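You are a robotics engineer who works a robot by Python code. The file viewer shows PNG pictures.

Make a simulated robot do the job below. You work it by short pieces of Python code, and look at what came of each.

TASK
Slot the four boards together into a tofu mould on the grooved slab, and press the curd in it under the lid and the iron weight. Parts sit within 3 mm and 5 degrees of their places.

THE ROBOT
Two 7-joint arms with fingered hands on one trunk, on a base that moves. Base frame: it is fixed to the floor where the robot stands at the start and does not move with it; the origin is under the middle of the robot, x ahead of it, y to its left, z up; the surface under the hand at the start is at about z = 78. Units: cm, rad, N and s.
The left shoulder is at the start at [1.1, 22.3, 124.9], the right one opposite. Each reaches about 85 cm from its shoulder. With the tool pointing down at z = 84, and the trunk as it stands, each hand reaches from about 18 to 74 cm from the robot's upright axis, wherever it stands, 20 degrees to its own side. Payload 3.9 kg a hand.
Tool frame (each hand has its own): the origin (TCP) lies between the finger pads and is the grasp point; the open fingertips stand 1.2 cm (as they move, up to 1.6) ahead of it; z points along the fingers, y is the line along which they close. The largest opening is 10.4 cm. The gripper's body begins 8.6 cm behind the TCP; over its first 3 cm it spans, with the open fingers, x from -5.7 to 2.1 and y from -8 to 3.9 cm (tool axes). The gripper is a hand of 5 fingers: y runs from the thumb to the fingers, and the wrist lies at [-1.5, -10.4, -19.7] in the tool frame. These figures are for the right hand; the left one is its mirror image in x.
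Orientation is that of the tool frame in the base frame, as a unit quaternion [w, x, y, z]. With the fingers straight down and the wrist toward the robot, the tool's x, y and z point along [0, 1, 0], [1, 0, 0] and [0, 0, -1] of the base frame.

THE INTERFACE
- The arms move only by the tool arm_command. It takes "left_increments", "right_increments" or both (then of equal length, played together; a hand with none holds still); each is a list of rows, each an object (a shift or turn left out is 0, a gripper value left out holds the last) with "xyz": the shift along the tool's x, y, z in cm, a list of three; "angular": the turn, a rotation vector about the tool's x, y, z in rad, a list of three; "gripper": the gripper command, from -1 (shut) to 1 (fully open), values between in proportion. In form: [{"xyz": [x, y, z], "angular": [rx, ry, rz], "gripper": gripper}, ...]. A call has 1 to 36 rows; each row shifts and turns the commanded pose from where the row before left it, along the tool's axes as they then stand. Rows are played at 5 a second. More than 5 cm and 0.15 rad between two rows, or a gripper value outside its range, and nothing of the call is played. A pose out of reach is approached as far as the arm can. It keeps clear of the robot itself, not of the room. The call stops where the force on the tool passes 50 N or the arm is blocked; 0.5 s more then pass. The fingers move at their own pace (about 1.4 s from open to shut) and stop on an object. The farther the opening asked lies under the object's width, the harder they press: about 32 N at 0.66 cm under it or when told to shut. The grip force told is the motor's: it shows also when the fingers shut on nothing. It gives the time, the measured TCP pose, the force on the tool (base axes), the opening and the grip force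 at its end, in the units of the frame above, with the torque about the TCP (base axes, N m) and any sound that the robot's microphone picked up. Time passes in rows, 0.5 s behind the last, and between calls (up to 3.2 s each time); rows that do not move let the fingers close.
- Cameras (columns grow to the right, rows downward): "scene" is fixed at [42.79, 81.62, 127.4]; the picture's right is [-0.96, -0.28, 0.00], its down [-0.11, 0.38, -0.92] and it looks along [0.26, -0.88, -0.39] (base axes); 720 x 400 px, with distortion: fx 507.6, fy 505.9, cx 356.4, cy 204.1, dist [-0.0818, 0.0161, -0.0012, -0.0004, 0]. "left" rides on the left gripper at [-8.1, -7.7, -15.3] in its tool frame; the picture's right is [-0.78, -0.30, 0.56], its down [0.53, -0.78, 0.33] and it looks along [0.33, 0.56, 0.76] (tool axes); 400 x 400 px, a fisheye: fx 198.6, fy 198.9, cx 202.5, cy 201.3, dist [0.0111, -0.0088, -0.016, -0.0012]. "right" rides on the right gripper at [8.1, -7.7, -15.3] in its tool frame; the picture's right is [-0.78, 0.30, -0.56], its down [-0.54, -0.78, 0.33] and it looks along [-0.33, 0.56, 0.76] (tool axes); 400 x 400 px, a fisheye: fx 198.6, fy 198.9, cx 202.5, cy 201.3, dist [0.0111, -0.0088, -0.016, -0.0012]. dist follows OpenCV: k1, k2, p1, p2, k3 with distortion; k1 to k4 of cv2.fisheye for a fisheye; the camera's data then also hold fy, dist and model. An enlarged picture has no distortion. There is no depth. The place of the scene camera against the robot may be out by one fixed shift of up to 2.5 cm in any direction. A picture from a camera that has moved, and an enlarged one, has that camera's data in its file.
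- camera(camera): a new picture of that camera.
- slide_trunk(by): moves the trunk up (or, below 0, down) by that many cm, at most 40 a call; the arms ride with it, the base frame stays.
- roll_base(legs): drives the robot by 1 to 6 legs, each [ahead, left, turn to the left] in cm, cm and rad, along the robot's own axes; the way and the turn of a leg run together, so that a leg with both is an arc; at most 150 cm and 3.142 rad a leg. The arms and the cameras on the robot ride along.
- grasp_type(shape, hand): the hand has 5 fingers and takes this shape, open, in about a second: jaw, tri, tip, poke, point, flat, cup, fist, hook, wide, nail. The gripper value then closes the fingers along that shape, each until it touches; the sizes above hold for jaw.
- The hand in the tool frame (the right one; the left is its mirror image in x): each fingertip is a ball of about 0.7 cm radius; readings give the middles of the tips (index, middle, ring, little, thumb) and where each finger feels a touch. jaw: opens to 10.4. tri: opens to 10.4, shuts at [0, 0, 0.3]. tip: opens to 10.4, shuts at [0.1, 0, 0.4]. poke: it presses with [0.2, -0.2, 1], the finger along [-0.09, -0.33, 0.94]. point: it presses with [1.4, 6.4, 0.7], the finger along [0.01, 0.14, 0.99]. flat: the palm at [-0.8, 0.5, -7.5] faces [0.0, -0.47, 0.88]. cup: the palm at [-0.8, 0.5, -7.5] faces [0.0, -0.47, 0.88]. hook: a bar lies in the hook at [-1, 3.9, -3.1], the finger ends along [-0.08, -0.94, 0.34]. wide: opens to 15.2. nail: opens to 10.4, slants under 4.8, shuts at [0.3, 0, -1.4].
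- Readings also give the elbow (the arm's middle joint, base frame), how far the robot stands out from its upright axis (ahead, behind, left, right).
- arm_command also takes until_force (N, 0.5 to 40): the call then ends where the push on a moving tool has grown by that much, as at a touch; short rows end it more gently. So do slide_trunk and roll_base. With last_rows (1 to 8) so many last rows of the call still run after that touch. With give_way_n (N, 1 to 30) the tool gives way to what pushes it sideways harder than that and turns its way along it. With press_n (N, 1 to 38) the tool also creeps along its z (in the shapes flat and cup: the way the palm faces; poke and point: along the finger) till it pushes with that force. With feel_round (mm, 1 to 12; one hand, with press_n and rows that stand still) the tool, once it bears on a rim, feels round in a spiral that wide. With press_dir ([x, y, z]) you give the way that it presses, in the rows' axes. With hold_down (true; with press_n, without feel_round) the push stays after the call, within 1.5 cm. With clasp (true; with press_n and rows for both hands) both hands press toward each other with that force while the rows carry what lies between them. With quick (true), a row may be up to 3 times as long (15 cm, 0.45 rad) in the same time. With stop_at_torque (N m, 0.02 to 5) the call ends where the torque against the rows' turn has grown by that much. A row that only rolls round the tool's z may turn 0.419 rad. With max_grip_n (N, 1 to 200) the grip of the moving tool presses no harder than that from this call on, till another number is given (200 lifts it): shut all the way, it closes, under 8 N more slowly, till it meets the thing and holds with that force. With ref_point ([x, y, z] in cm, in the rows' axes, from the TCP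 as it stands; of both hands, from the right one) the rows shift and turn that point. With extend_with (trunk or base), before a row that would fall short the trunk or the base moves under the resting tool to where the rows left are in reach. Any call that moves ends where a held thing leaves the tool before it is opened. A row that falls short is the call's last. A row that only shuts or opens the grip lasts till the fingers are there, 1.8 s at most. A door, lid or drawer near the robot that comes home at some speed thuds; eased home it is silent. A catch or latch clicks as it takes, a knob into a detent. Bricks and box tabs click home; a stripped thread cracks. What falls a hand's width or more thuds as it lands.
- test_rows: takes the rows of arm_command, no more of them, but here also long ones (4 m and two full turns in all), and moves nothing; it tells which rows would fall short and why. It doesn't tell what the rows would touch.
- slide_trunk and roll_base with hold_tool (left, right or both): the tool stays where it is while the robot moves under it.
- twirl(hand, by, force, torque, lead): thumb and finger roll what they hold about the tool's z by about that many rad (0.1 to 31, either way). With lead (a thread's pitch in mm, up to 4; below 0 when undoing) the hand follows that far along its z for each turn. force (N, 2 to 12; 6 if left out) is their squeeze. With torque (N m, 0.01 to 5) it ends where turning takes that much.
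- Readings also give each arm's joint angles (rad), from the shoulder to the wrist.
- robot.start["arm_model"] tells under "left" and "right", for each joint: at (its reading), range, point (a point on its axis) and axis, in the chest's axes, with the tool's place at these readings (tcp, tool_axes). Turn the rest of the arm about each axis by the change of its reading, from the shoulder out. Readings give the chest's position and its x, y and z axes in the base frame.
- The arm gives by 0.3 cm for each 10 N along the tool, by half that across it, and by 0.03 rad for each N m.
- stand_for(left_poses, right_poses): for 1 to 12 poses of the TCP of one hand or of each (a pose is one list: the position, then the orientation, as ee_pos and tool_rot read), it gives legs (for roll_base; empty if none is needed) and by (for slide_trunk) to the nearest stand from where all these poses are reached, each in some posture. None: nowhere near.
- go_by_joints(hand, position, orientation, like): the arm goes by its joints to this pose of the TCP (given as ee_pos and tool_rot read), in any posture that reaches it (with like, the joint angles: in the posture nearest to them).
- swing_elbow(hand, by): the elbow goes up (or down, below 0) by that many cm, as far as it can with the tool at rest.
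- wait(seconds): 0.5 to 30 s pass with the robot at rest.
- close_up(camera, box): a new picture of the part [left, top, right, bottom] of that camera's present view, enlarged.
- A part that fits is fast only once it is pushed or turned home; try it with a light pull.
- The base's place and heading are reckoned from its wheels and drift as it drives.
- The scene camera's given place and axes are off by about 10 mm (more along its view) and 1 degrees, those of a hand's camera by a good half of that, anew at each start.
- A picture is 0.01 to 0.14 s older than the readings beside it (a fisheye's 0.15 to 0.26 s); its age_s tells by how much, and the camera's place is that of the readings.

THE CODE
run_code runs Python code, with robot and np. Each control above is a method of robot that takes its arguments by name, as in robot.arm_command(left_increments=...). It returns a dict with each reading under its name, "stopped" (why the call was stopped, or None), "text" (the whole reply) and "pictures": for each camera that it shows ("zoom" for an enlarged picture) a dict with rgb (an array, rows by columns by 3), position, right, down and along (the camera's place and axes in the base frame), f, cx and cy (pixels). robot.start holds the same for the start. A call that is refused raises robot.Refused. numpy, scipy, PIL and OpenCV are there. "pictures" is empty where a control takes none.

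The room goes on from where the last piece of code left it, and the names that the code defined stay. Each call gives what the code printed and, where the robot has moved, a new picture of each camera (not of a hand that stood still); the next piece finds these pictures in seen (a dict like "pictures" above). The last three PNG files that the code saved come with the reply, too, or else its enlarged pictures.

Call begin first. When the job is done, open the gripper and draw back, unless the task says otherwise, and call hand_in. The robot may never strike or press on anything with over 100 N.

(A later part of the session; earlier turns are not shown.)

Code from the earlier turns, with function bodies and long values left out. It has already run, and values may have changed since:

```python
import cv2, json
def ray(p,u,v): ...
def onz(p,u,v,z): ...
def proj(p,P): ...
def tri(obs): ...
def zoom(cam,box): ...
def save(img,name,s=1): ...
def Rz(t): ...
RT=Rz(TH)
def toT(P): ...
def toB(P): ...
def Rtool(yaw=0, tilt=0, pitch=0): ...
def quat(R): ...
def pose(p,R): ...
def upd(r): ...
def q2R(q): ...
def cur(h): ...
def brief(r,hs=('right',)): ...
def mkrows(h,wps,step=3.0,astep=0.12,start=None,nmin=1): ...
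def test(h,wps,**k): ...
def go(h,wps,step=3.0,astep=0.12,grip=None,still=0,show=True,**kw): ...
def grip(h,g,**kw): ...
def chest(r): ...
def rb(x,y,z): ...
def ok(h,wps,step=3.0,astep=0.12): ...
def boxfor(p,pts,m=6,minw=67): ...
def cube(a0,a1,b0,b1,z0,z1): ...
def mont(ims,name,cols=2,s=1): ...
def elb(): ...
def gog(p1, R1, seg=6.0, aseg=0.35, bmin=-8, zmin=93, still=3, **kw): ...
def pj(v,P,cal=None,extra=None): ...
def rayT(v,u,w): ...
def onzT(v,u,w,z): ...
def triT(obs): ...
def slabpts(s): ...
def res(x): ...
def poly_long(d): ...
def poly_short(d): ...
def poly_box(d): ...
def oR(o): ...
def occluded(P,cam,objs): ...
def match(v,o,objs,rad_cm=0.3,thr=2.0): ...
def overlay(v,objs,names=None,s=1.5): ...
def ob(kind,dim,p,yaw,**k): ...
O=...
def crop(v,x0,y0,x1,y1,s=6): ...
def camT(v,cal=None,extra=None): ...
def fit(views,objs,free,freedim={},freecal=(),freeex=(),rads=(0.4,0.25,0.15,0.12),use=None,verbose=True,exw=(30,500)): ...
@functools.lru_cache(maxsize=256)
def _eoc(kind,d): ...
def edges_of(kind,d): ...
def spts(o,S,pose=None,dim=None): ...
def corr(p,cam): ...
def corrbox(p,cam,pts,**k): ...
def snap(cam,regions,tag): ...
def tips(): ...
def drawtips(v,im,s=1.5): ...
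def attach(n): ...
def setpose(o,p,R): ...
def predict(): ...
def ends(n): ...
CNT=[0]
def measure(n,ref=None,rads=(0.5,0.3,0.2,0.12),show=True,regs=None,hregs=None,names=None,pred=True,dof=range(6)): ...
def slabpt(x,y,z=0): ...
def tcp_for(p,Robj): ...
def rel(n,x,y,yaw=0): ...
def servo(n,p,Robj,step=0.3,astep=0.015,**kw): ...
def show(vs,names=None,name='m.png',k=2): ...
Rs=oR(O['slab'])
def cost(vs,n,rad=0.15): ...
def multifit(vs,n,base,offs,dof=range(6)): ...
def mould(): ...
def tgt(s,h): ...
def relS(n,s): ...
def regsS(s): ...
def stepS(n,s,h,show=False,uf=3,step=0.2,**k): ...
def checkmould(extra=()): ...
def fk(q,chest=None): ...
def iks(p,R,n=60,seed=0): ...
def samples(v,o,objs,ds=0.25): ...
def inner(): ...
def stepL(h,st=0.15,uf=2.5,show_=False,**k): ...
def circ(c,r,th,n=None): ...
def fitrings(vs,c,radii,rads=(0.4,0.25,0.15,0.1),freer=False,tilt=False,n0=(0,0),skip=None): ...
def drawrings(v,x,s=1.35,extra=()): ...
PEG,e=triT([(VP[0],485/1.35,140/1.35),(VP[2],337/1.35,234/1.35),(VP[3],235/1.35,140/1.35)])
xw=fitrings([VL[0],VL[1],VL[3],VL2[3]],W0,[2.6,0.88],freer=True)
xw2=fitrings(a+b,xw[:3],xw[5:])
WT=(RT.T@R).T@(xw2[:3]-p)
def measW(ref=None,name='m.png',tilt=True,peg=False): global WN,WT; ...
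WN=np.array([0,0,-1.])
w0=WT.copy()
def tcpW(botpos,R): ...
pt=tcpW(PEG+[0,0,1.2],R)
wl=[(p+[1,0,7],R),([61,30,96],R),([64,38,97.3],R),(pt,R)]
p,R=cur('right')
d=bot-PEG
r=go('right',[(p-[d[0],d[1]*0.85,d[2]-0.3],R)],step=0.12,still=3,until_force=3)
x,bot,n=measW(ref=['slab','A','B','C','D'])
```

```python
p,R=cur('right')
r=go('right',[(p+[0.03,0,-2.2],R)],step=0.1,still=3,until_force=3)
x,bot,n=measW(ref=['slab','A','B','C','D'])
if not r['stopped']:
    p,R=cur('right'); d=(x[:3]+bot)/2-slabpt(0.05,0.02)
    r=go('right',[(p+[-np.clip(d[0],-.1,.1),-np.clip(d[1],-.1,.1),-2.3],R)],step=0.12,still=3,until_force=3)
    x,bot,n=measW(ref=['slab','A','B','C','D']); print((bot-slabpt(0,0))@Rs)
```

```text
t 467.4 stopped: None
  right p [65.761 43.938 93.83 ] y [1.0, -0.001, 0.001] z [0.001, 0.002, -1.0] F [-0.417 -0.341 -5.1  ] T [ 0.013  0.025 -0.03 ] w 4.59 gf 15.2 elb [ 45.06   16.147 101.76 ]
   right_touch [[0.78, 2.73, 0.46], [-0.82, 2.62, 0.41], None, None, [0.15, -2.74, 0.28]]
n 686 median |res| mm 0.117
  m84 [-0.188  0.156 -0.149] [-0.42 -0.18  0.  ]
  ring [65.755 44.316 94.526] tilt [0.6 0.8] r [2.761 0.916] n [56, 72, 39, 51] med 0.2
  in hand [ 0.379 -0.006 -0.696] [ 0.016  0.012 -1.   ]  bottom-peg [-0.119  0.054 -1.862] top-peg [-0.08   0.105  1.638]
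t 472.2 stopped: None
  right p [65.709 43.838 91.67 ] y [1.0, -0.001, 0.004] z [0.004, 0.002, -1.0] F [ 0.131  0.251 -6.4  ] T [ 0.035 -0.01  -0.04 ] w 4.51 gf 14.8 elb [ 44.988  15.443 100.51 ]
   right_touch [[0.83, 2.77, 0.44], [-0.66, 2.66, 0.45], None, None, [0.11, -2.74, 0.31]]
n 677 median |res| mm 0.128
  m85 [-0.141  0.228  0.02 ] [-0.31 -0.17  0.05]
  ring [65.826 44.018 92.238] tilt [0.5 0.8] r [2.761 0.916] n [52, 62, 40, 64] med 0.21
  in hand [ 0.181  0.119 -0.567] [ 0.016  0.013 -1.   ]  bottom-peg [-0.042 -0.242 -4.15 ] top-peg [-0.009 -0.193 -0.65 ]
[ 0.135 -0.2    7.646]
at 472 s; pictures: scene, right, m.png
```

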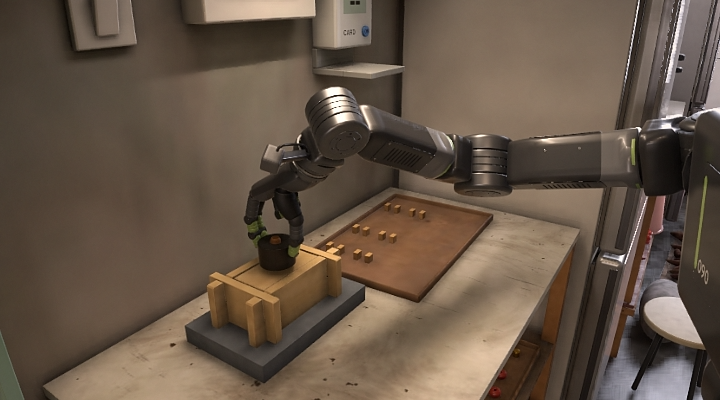

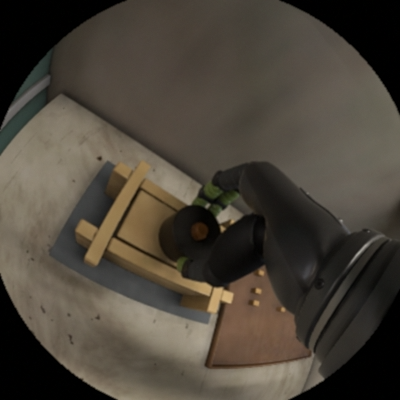

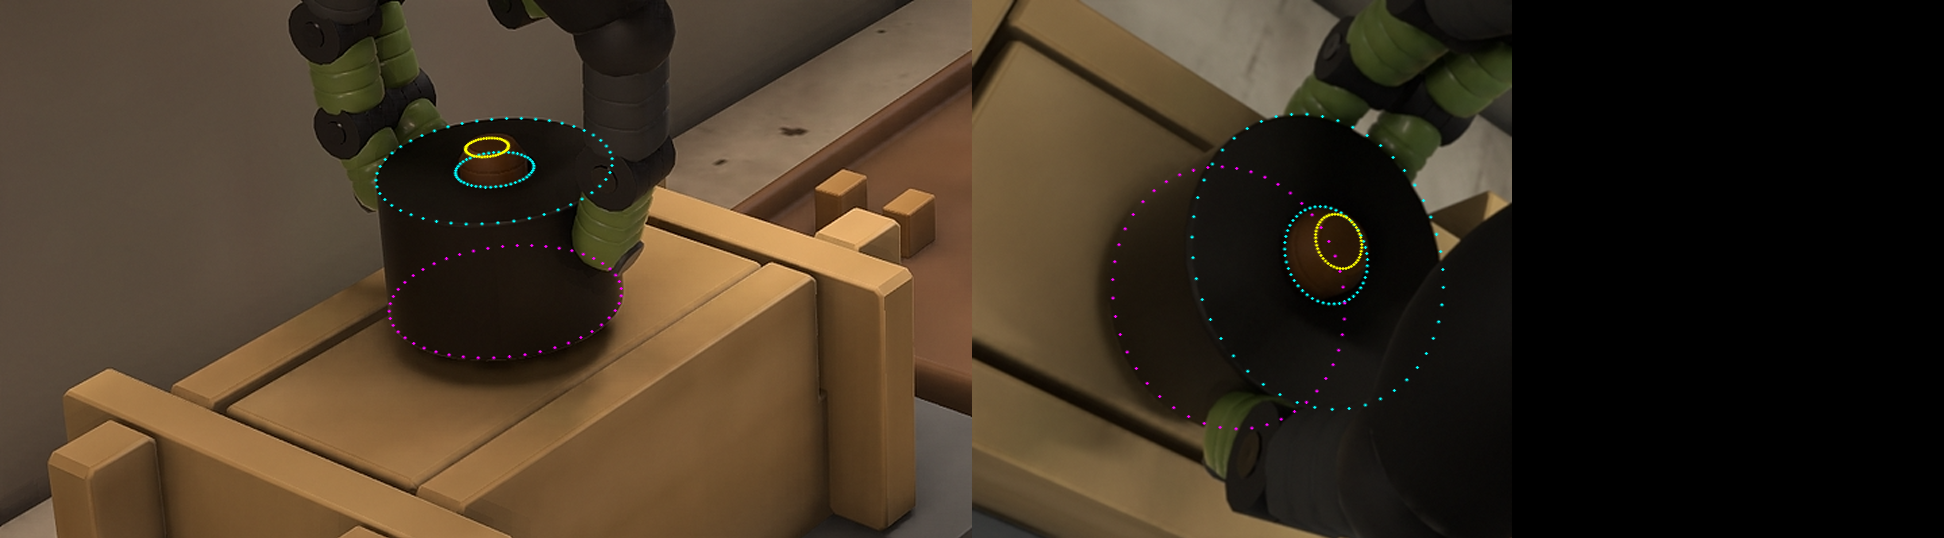

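```python
p,R=cur('right')
r=go('right',[(p+[-0.03,0.05,-1.5],R)],step=0.07,still=3,until_force=6)
r=upd(robot.wait(seconds=1.5)); brief(r); print(r.get('right_mean force'))
_,a=snap('scene',[[slabpt(x,y,z) for x in(-4,4) for y in(-5,5) for z in(6,12)]],'t'); _,b=snap('right',[[slabpt(x,y,z) for x in(-4,4) for y in(-4,6) for z in(7,11)]],'t')
show(a+b,[],k=1)
```

```text
t 476.0 stopped: stopped in row 16 (right hand): the force on the tool changed by as much as was asked; the commanded pose now lies on the row's line, as far along as the tool got
  right p [65.822 43.58  90.82 ] y [1.0, -0.001, 0.004] z [0.004, 0.002, -1.0] F [-1.516  0.151 -3.8  ] T [-0.001 -0.032  0.02 ] w 4.58 gf 15.2 elb [ 44.971  15.563 100.05 ]
   right_touch [[0.69, 2.66, 0.3], [-0.66, 2.53, 0.37], None, None, [0.2, -2.76, 0.29]]
t 477.5 stopped: None
  right p [65.844 43.576 90.8  ] y [1.0, -0.001, 0.004] z [0.004, 0.002, -1.0] F [-0.281  0.226 -4.6  ] T [-0.01  -0.035 -0.03 ] w 4.57 gf 14.9 elb [ 44.971  15.563 100.05 ]
   right_touch [[0.79, 2.68, 0.38], [-0.76, 2.59, 0.36], None, None, [0.09, -2.68, 0.36]]
[-0.6, -0.08, -4.03]
at 477 s; pictures: scene, right, m.png
```

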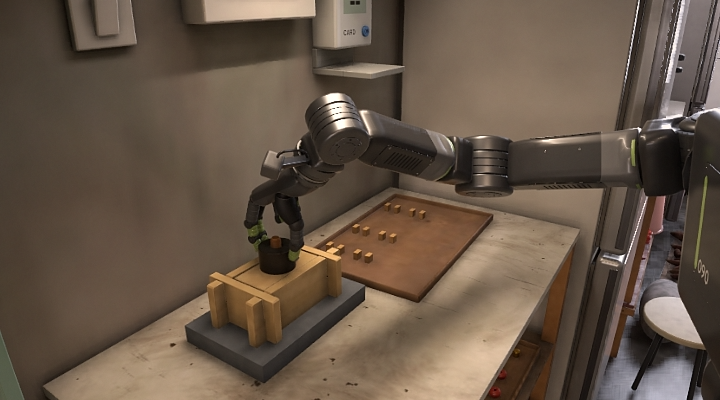

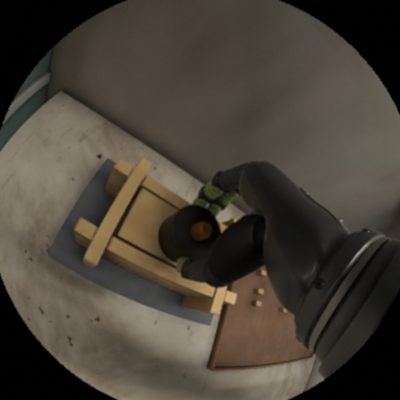

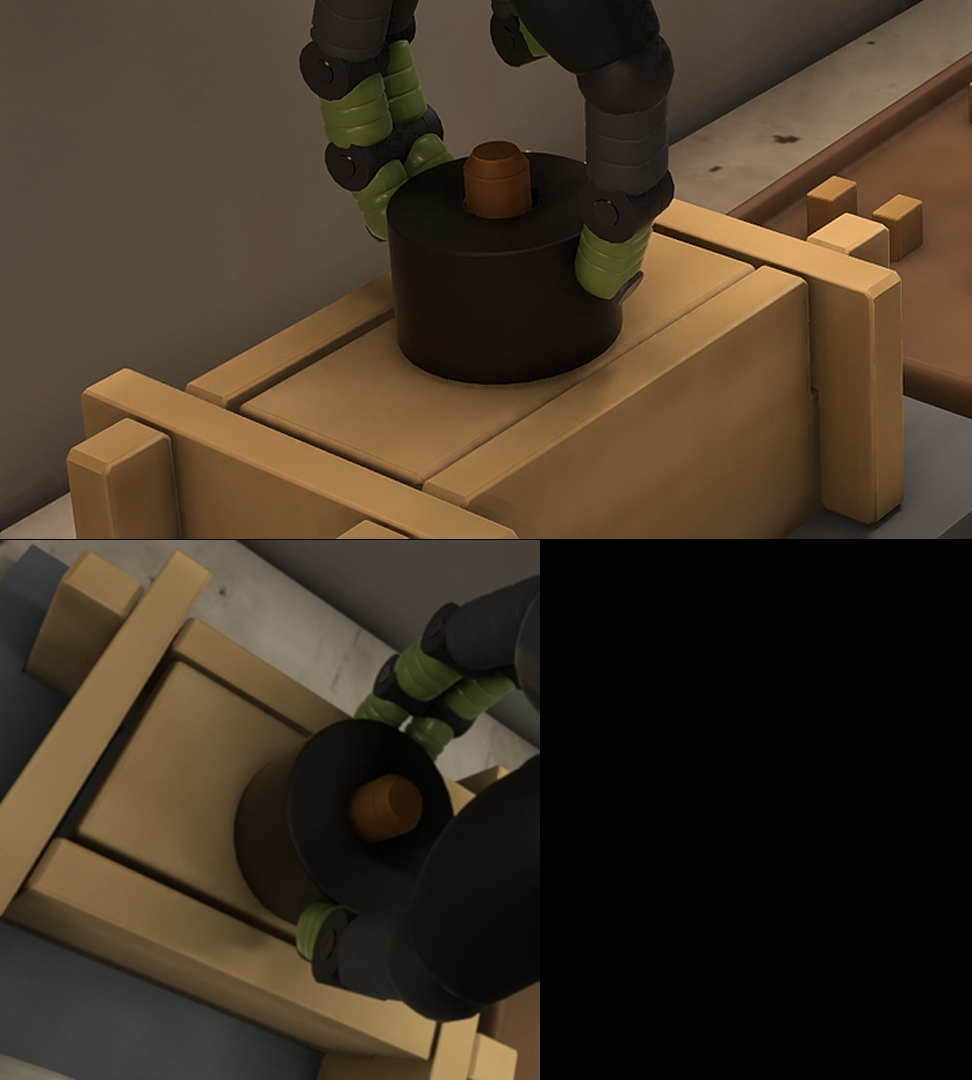

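```python
def finalmeas(name='m.png',c=None,pg=None):
    CNT[0]+=1; tag='m%d'%CNT[0]
    _,a=snap('scene',[[slabpt(x,y,z) for x in(-3,3) for y in(-3,3) for z in(6,12)]],tag)
    _,b=snap('right',[[slabpt(x,y,z) for x in(-3,3) for y in(-3,3) for z in(8,12)],[slabpt(x,y,z) for x in(-6,5) for y in(4,11) for z in(0,7)],[slabpt(x,y,z) for x in(-8,0) for y in(-11,0) for z in(0,7)]],tag)
    fit(b[1:],O,{},freeex=[tag],use=['slab','A','D'],rads=(0.3,0.2,0.12),exw=(15,300))
    x=fitrings(a+b[:1],slabpt(0,-0.1,10.3) if c is None else c,xw[5:6],rads=(0.3,0.2,0.12))
    print('weight top rel',(x[:3]-slabpt(0,0))@Rs)
    mont([drawrings(v,x,extra=[(x[:3]-[0,0,3.5],x[5],(255,0,255)),(slabpt(0,0,11.8),0.5,(255,255,0))])[:538] for v in a+b[:1]],name,2)
    return a+b,x
vs,x=finalmeas()
```

```text
n 559 median |res| mm 0.093
  m86 [-0.083  0.13  -0.001] [-0.6  -0.25  0.1 ]
  ring [65.757 44.079 91.584] tilt [0. 0.] r [2.761] n [50, 45] med 0.21
weight top rel [ 0.1   -0.089 10.491]
at 477 s; pictures: m.png
```

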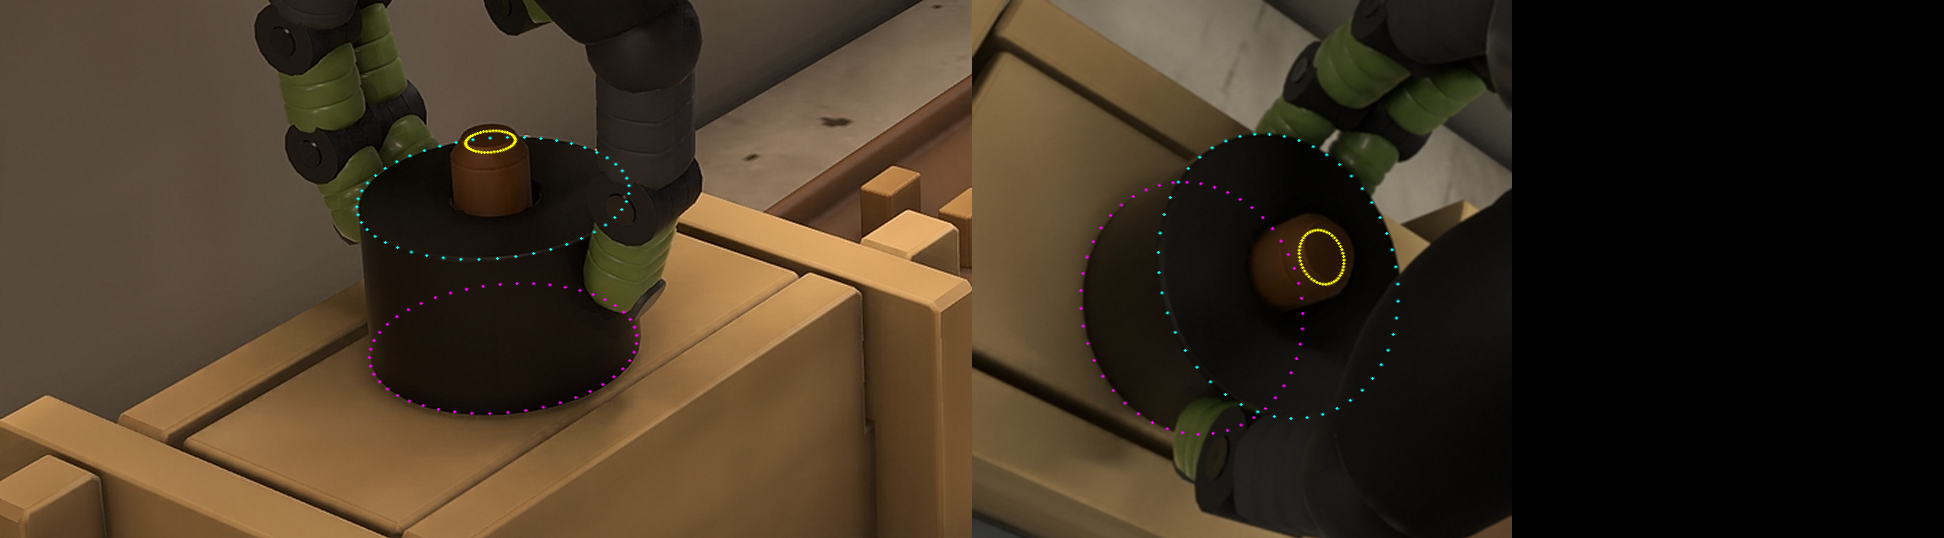

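```python
p,R=cur('right')
r=go('right',[(p+[0,0,-0.14],R)],step=0.05,still=4); print(r.get('right_mean force'))
r=grip('right',-1,max_grip_n=7)
r=grip('right',0.2); r=grip('right',0.45)
p,R=cur('right')
r=go('right',[(p+[0,0,5.5],R)],step=0.6,still=2,until_force=3)
gog([68,34,96],Rtool(0,0,5))
r=upd(robot.wait(seconds=5))
vs,x=finalmeas(name='m2.png')
VM=checkmould()
```

```text
t 479.0 stopped: None
  right p [65.719 43.673 90.77 ] y [1.0, -0.001, 0.004] z [0.004, 0.002, -1.0] F [ 1.872  0.381 -0.3  ] T [-0.001 -0.063  0.03 ] w 4.58 gf 14.7 elb [ 44.93  15.33 100.02]
   right_touch [[0.76, 2.7, 0.42], [-0.77, 2.72, 0.43], None, None, [0.06, -2.71, 0.27]]
[1.24, -0.51, -0.68]
t 480.1 stopped: None
  right p [65.69  43.664 90.77 ] y [1.0, -0.001, 0.002] z [0.002, 0.003, -1.0] F [0.477 0.15  0.3  ] T [ 0.001  0.032 -0.02 ] w 4.82 gf 7.1 elb [ 44.93  15.33 100.02]
   right_touch [[0.84, 2.72, 0.45], [-0.77, 2.64, 0.39], None, None, [0.12, -2.73, 0.34]]
t 482.6 stopped: None
  right p [65.743 43.629 90.81 ] y [1.0, -0.001, 0.002] z [0.002, 0.003, -1.0] F [ 0.246 -0.447  0.3  ] T [-0.009  0.029 -0.02 ] w 6.32 gf 0.2 elb [45.106 15.302 99.88 ]
t 483.6 stopped: None
  right p [65.743 43.629 90.81 ] y [1.0, -0.001, 0.002] z [0.002, 0.003, -1.0] F [-0.657  0.422 -0.4  ] T [0.01  0.003 0.   ] w 7.63 gf 0.1 elb [45.106 15.302 99.88 ]
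t 486.4 stopped: None
  right p [65.764 43.73  96.12 ] y [1.0, -0.001, 0.002] z [0.002, 0.003, -1.0] F [ 0.226  0.281 -0.4  ] T [ 0.031 -0.032  0.01 ] w 7.64 gf 0.1 elb [ 45.34   16.655 102.88 ]
t 488.4 stopped: None
  right p [68.036 34.097 96.28 ] y [0.997, -0.0, -0.081] z [-0.081, -0.002, -0.997] F [-1.24  -0.391 -0.1  ] T [-0.003  0.01  -0.04 ] w 7.64 gf 0.0 elb [ 45.028   9.531 102.45 ]
n 567 median |res| mm 0.075
  m87 [-0.092  0.079  0.075] [-0.35  0.04  0.12]
  ring [65.727 43.993 91.529] tilt [-0.  0.] r [2.761] n [69, 72] med 0.17
weight top rel [ 0.069 -0.174 10.436]
n 784 median |res| mm 0.158
  m88 [-0.096  0.041  0.028] [-0.27  0.04  0.15]
n 2037 median |res| mm 0.085
  A [61.742 44.247 80.332] rot deg [-0.   -0.05  1.23]
  B [69.628 44.321 80.306] rot deg [ 0.02 -0.25  1.19]
  C [65.882 36.95  81.125] rot deg [-0.23  0.62 91.27]
  D [65.605 51.462 81.086] rot deg [-0.15  0.34 90.78]
  rel A [-0.006  0.157 -0.761] [-0.   -0.05  0.12]
  rel B [ 0.07   0.078 -0.787] [ 0.02 -0.25  0.08]
  rel C [0.088 0.021 0.032] [-0.23  0.62  0.16]
  rel D [ 0.092  0.056 -0.007] [-0.15  0.34 -0.33]
at 493 s; pictures: scene, right, m2.png, m.png
```

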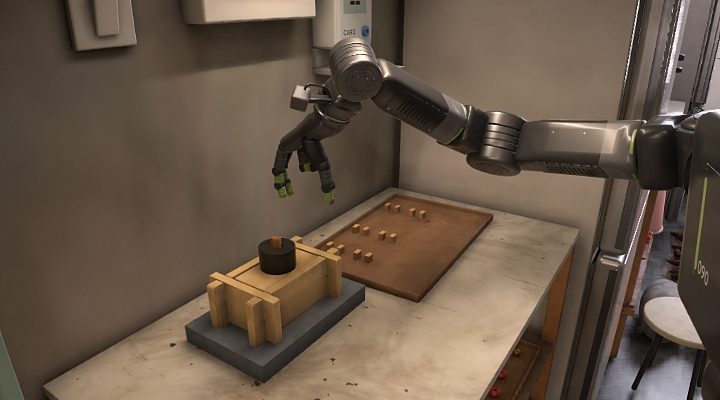

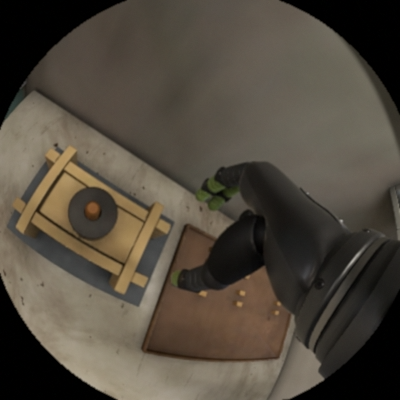

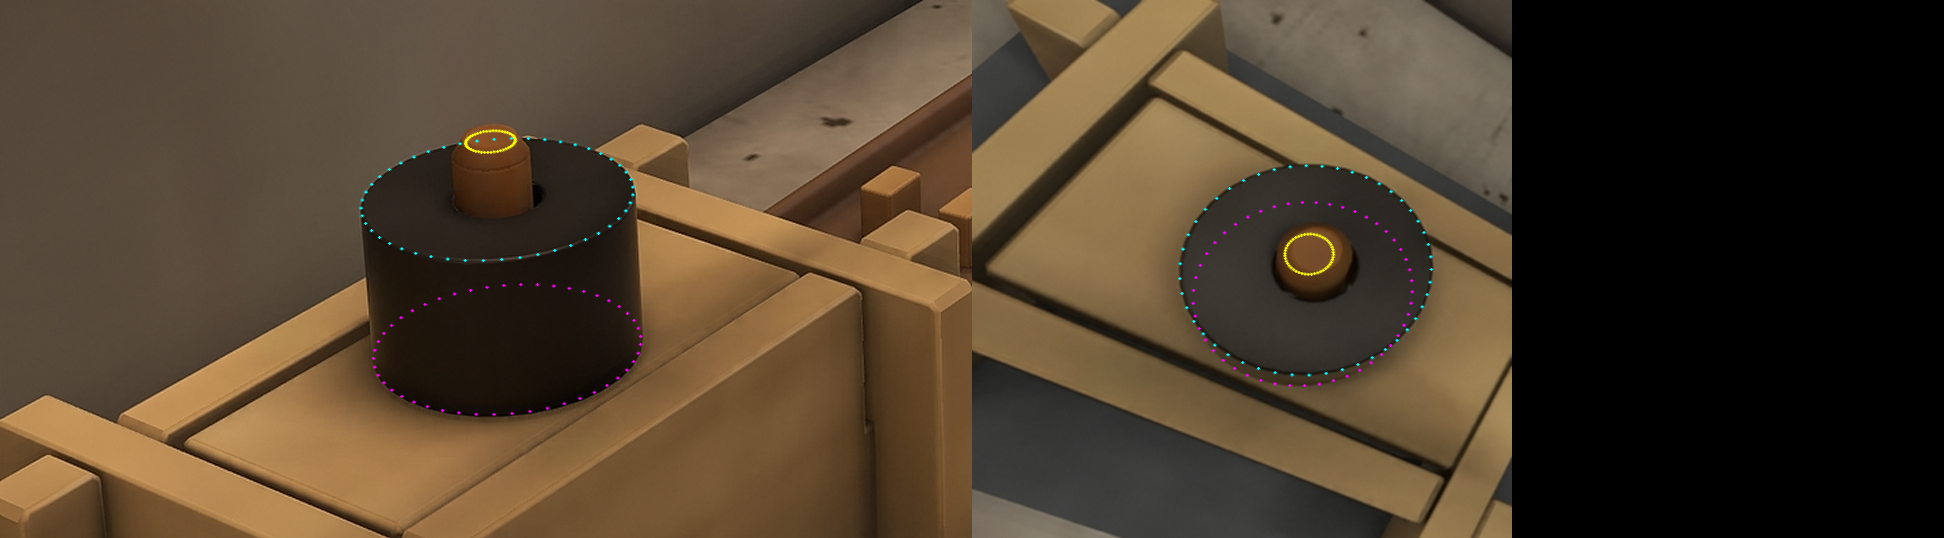

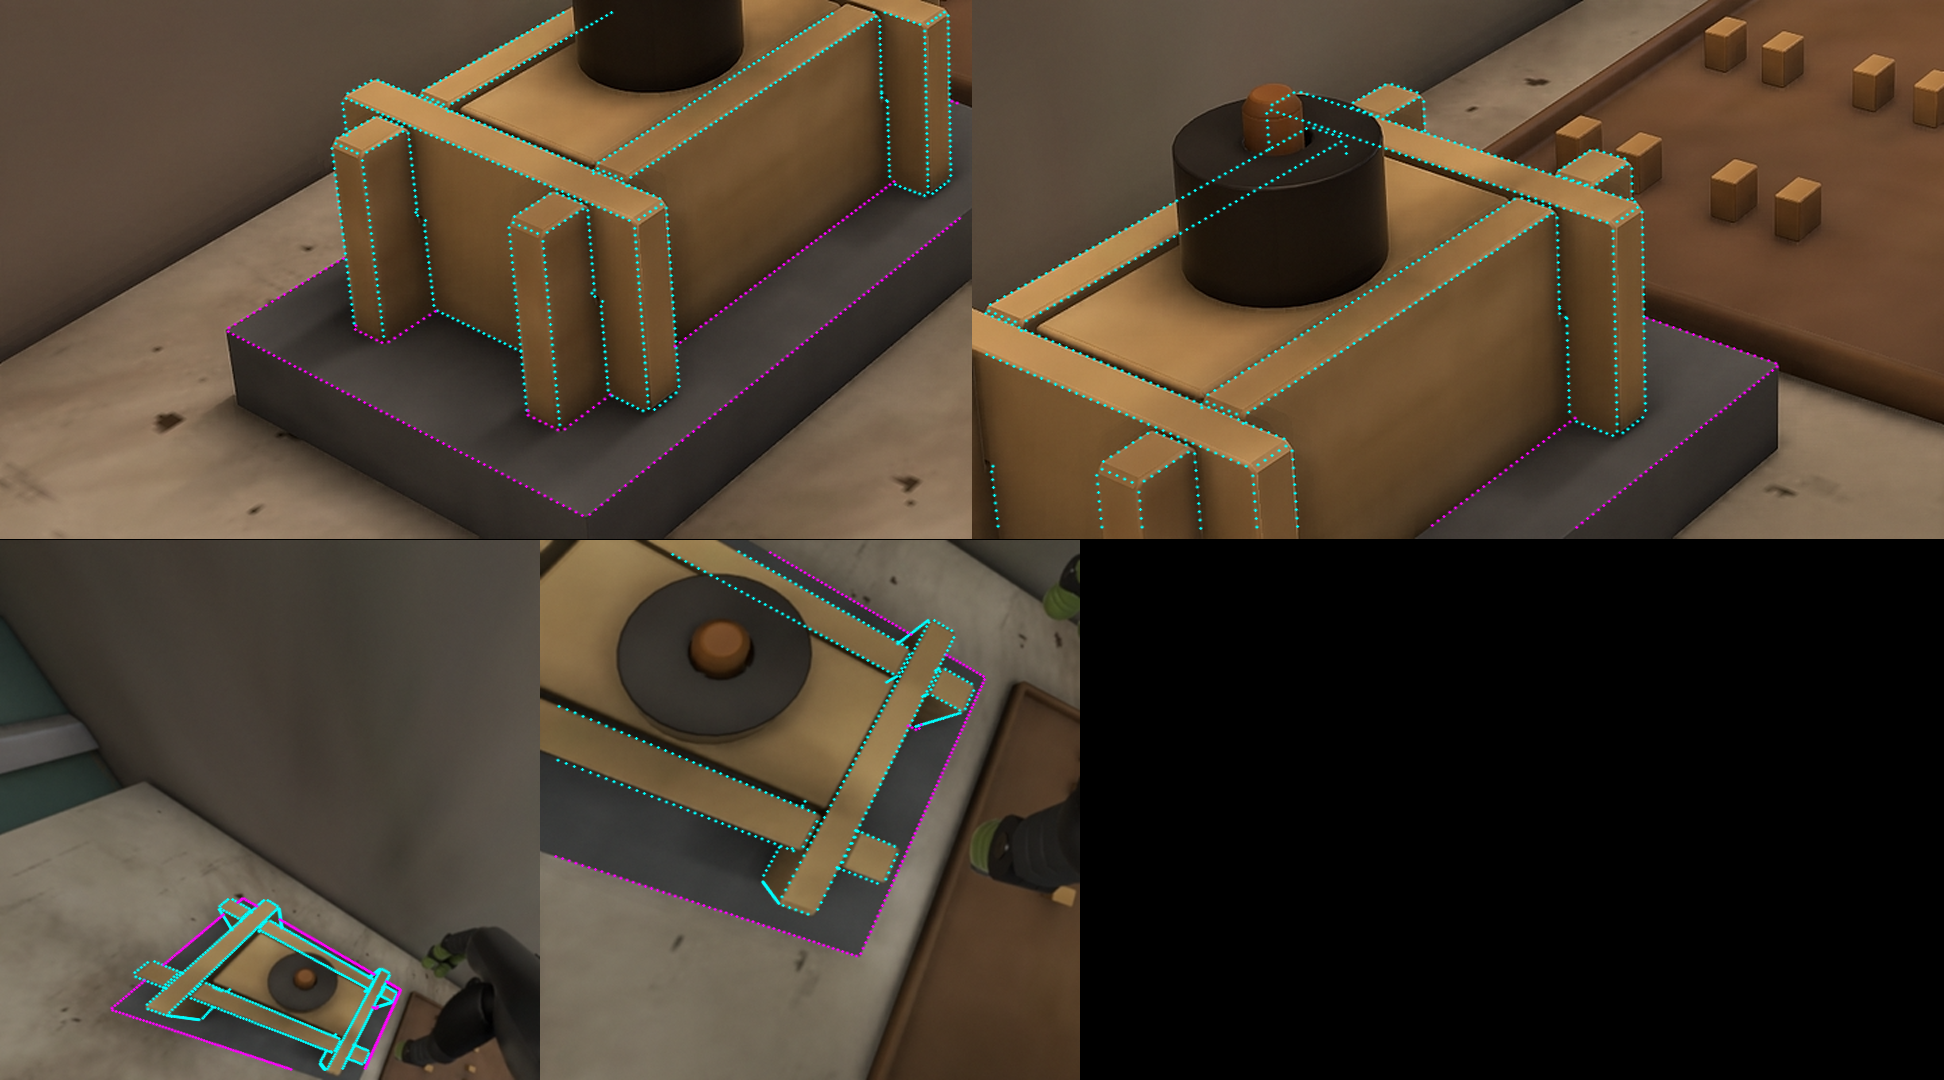

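```python
r=grip('right',1.0,max_grip_n=200)
gog([52,32,100],Rtool(0,0,0),bmin=-10)
r=upd(robot.wait(seconds=3)); brief(r,('right','left'))
_,a=snap('scene',[[slabpt(x,y,z) for x in(-8,8) for y in(-12.5,12.5) for z in(-2,12)]],'fin')
mont([np.vstack([cv2.resize(a[0]['rgb'].astype(np.uint8),None,fx=1.5,fy=1.5,interpolation=cv2.INTER_CUBIC)])],'m.png',1)
xf=fitrings(a,x[:3],xw[5:6],rads=(0.2,0.12)); print((xf[:3]-slabpt(0,0))@Rs, r['text'][-60:])
```

```text
t 499.0 stopped: None
  right p [68.039 34.087 96.29 ] y [0.997, -0.0, -0.081] z [-0.081, -0.002, -0.997] F [-0.035 -0.221 -0.6  ] T [-0.003  0.01  -0.02 ] w 9.99 gf 0.0 elb [ 45.061   9.793 102.76 ]
t 502.9 stopped: None
  right p [52.111 32.127 99.78 ] y [1.0, -0.001, -0.003] z [-0.003, -0.0, -1.0] F [0.703 0.431 0.   ] T [0.029 0.009 0.02 ] w 9.99 gf 0.0 elb [ 43.196   1.708 110.12 ]
t 505.9 stopped: None
  right p [52.117 32.108 99.78 ] y [1.0, -0.001, -0.003] z [-0.003, -0.0, -1.0] F [ 0.095  0.03  -0.2  ] T [ 0.019  0.006 -0.02 ] w 9.99 gf 0.0 elb [ 43.483   1.893 110.05 ]
  left p [10.83  77.357 60.09 ] y [0.95, 0.311, -0.003] z [-0.001, -0.006, -1.0] F [ 0.191  0.06  -0.3  ] T [-0.016  0.016  0.04 ] w 10.37 gf 0.0 elb [-10.165  88.772 105.03 ]
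  ring [65.28  44.442 91.842] tilt [-0.  0.] r [2.761] n [71] med 0.03
[-0.37   0.284 10.749] 95, 1.0, -0.0009], [0.1276, 0.0021, 0.9918]]
stops so far: 1
at 506 s; pictures: scene, right, m.png
```

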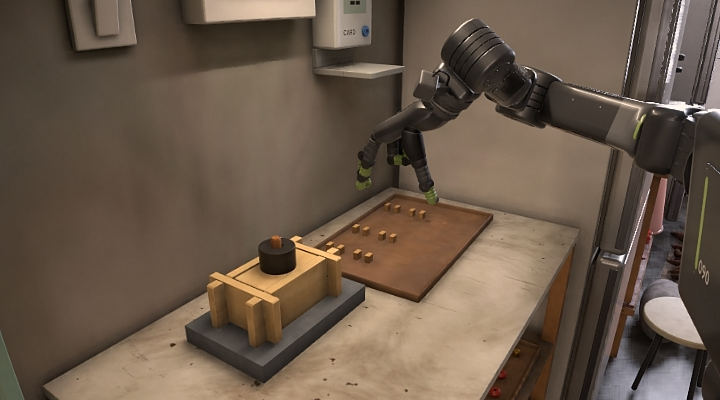

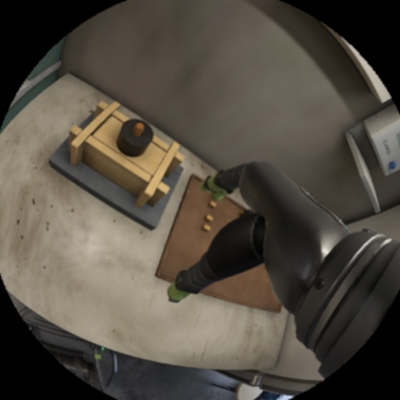

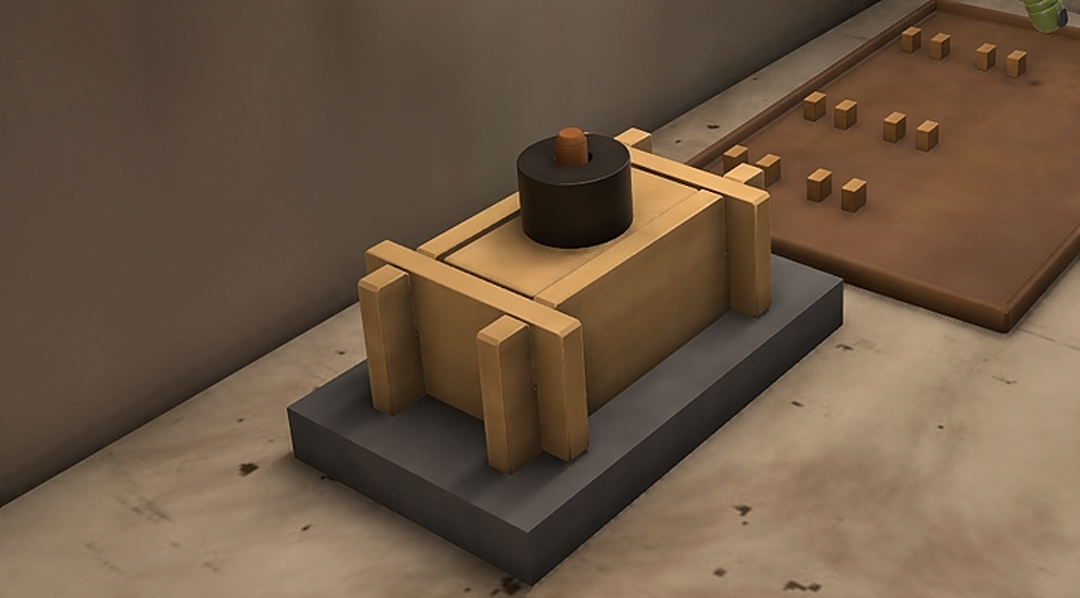

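```python
vs2,x2=finalmeas(name='m2.png',c=x[:3])
print('pixel change in the same scene crop:',np.abs(vs2[0]['rgb'].astype(float)/vs2[0]['rgb'].mean()-vs[0]['rgb'].astype(float)/vs[0]['rgb'].mean()).mean(), pj(vs2[0],xf[:3]),pj(vs2[0],x[:3]))
```

```text
n 674 median |res| mm 0.035
  m89 [-0.227  0.152  0.012] [-0.08 -0.12 -0.05]
  ring [65.712 43.977 91.518] tilt [-0.  0.] r [2.761] n [70, 72] med 0.12
weight top rel [ 0.053 -0.19  10.425]
pixel change in the same scene crop: 0.11072355003669138 [[368.209 145.952]] [[368.291 145.805]]
at 506 s; pictures: m2.png
```

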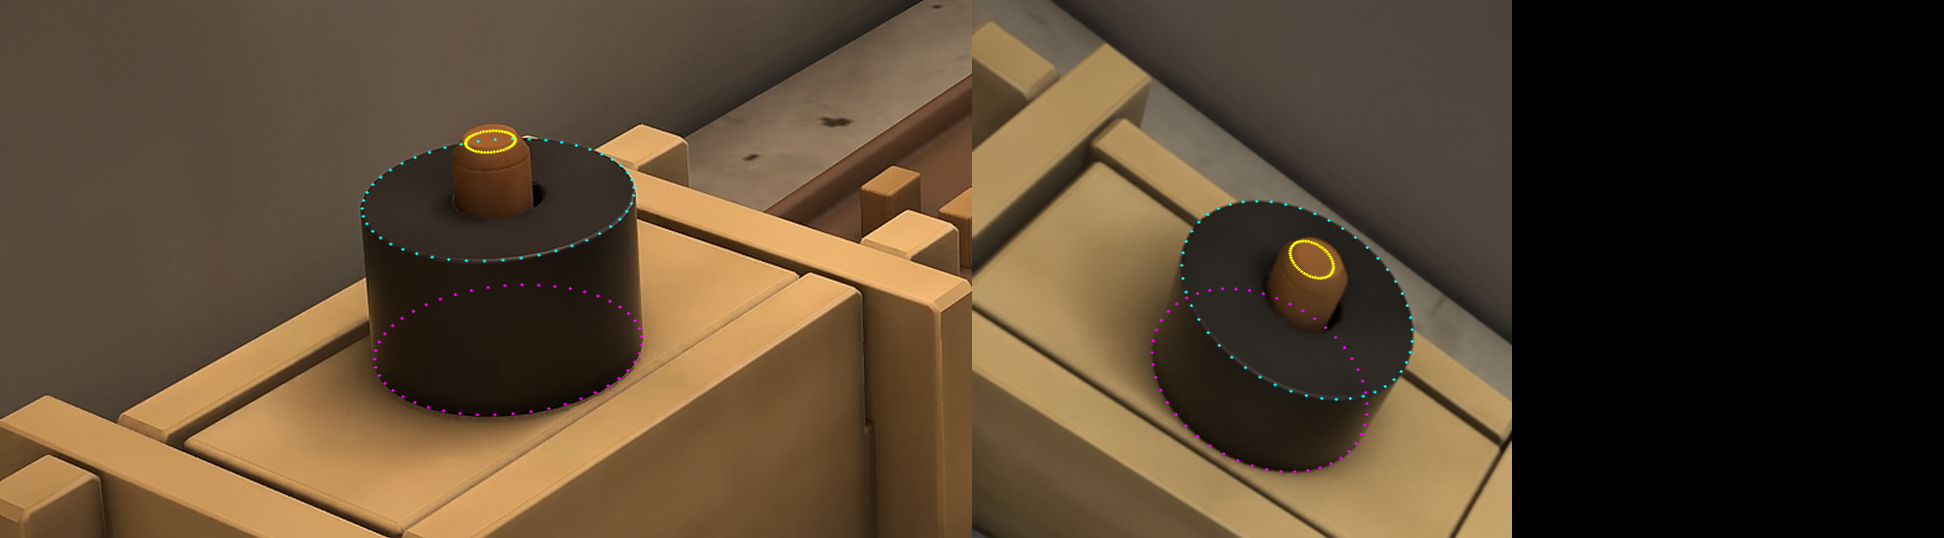

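Request:
hand_in()

```text
Handed in.
```

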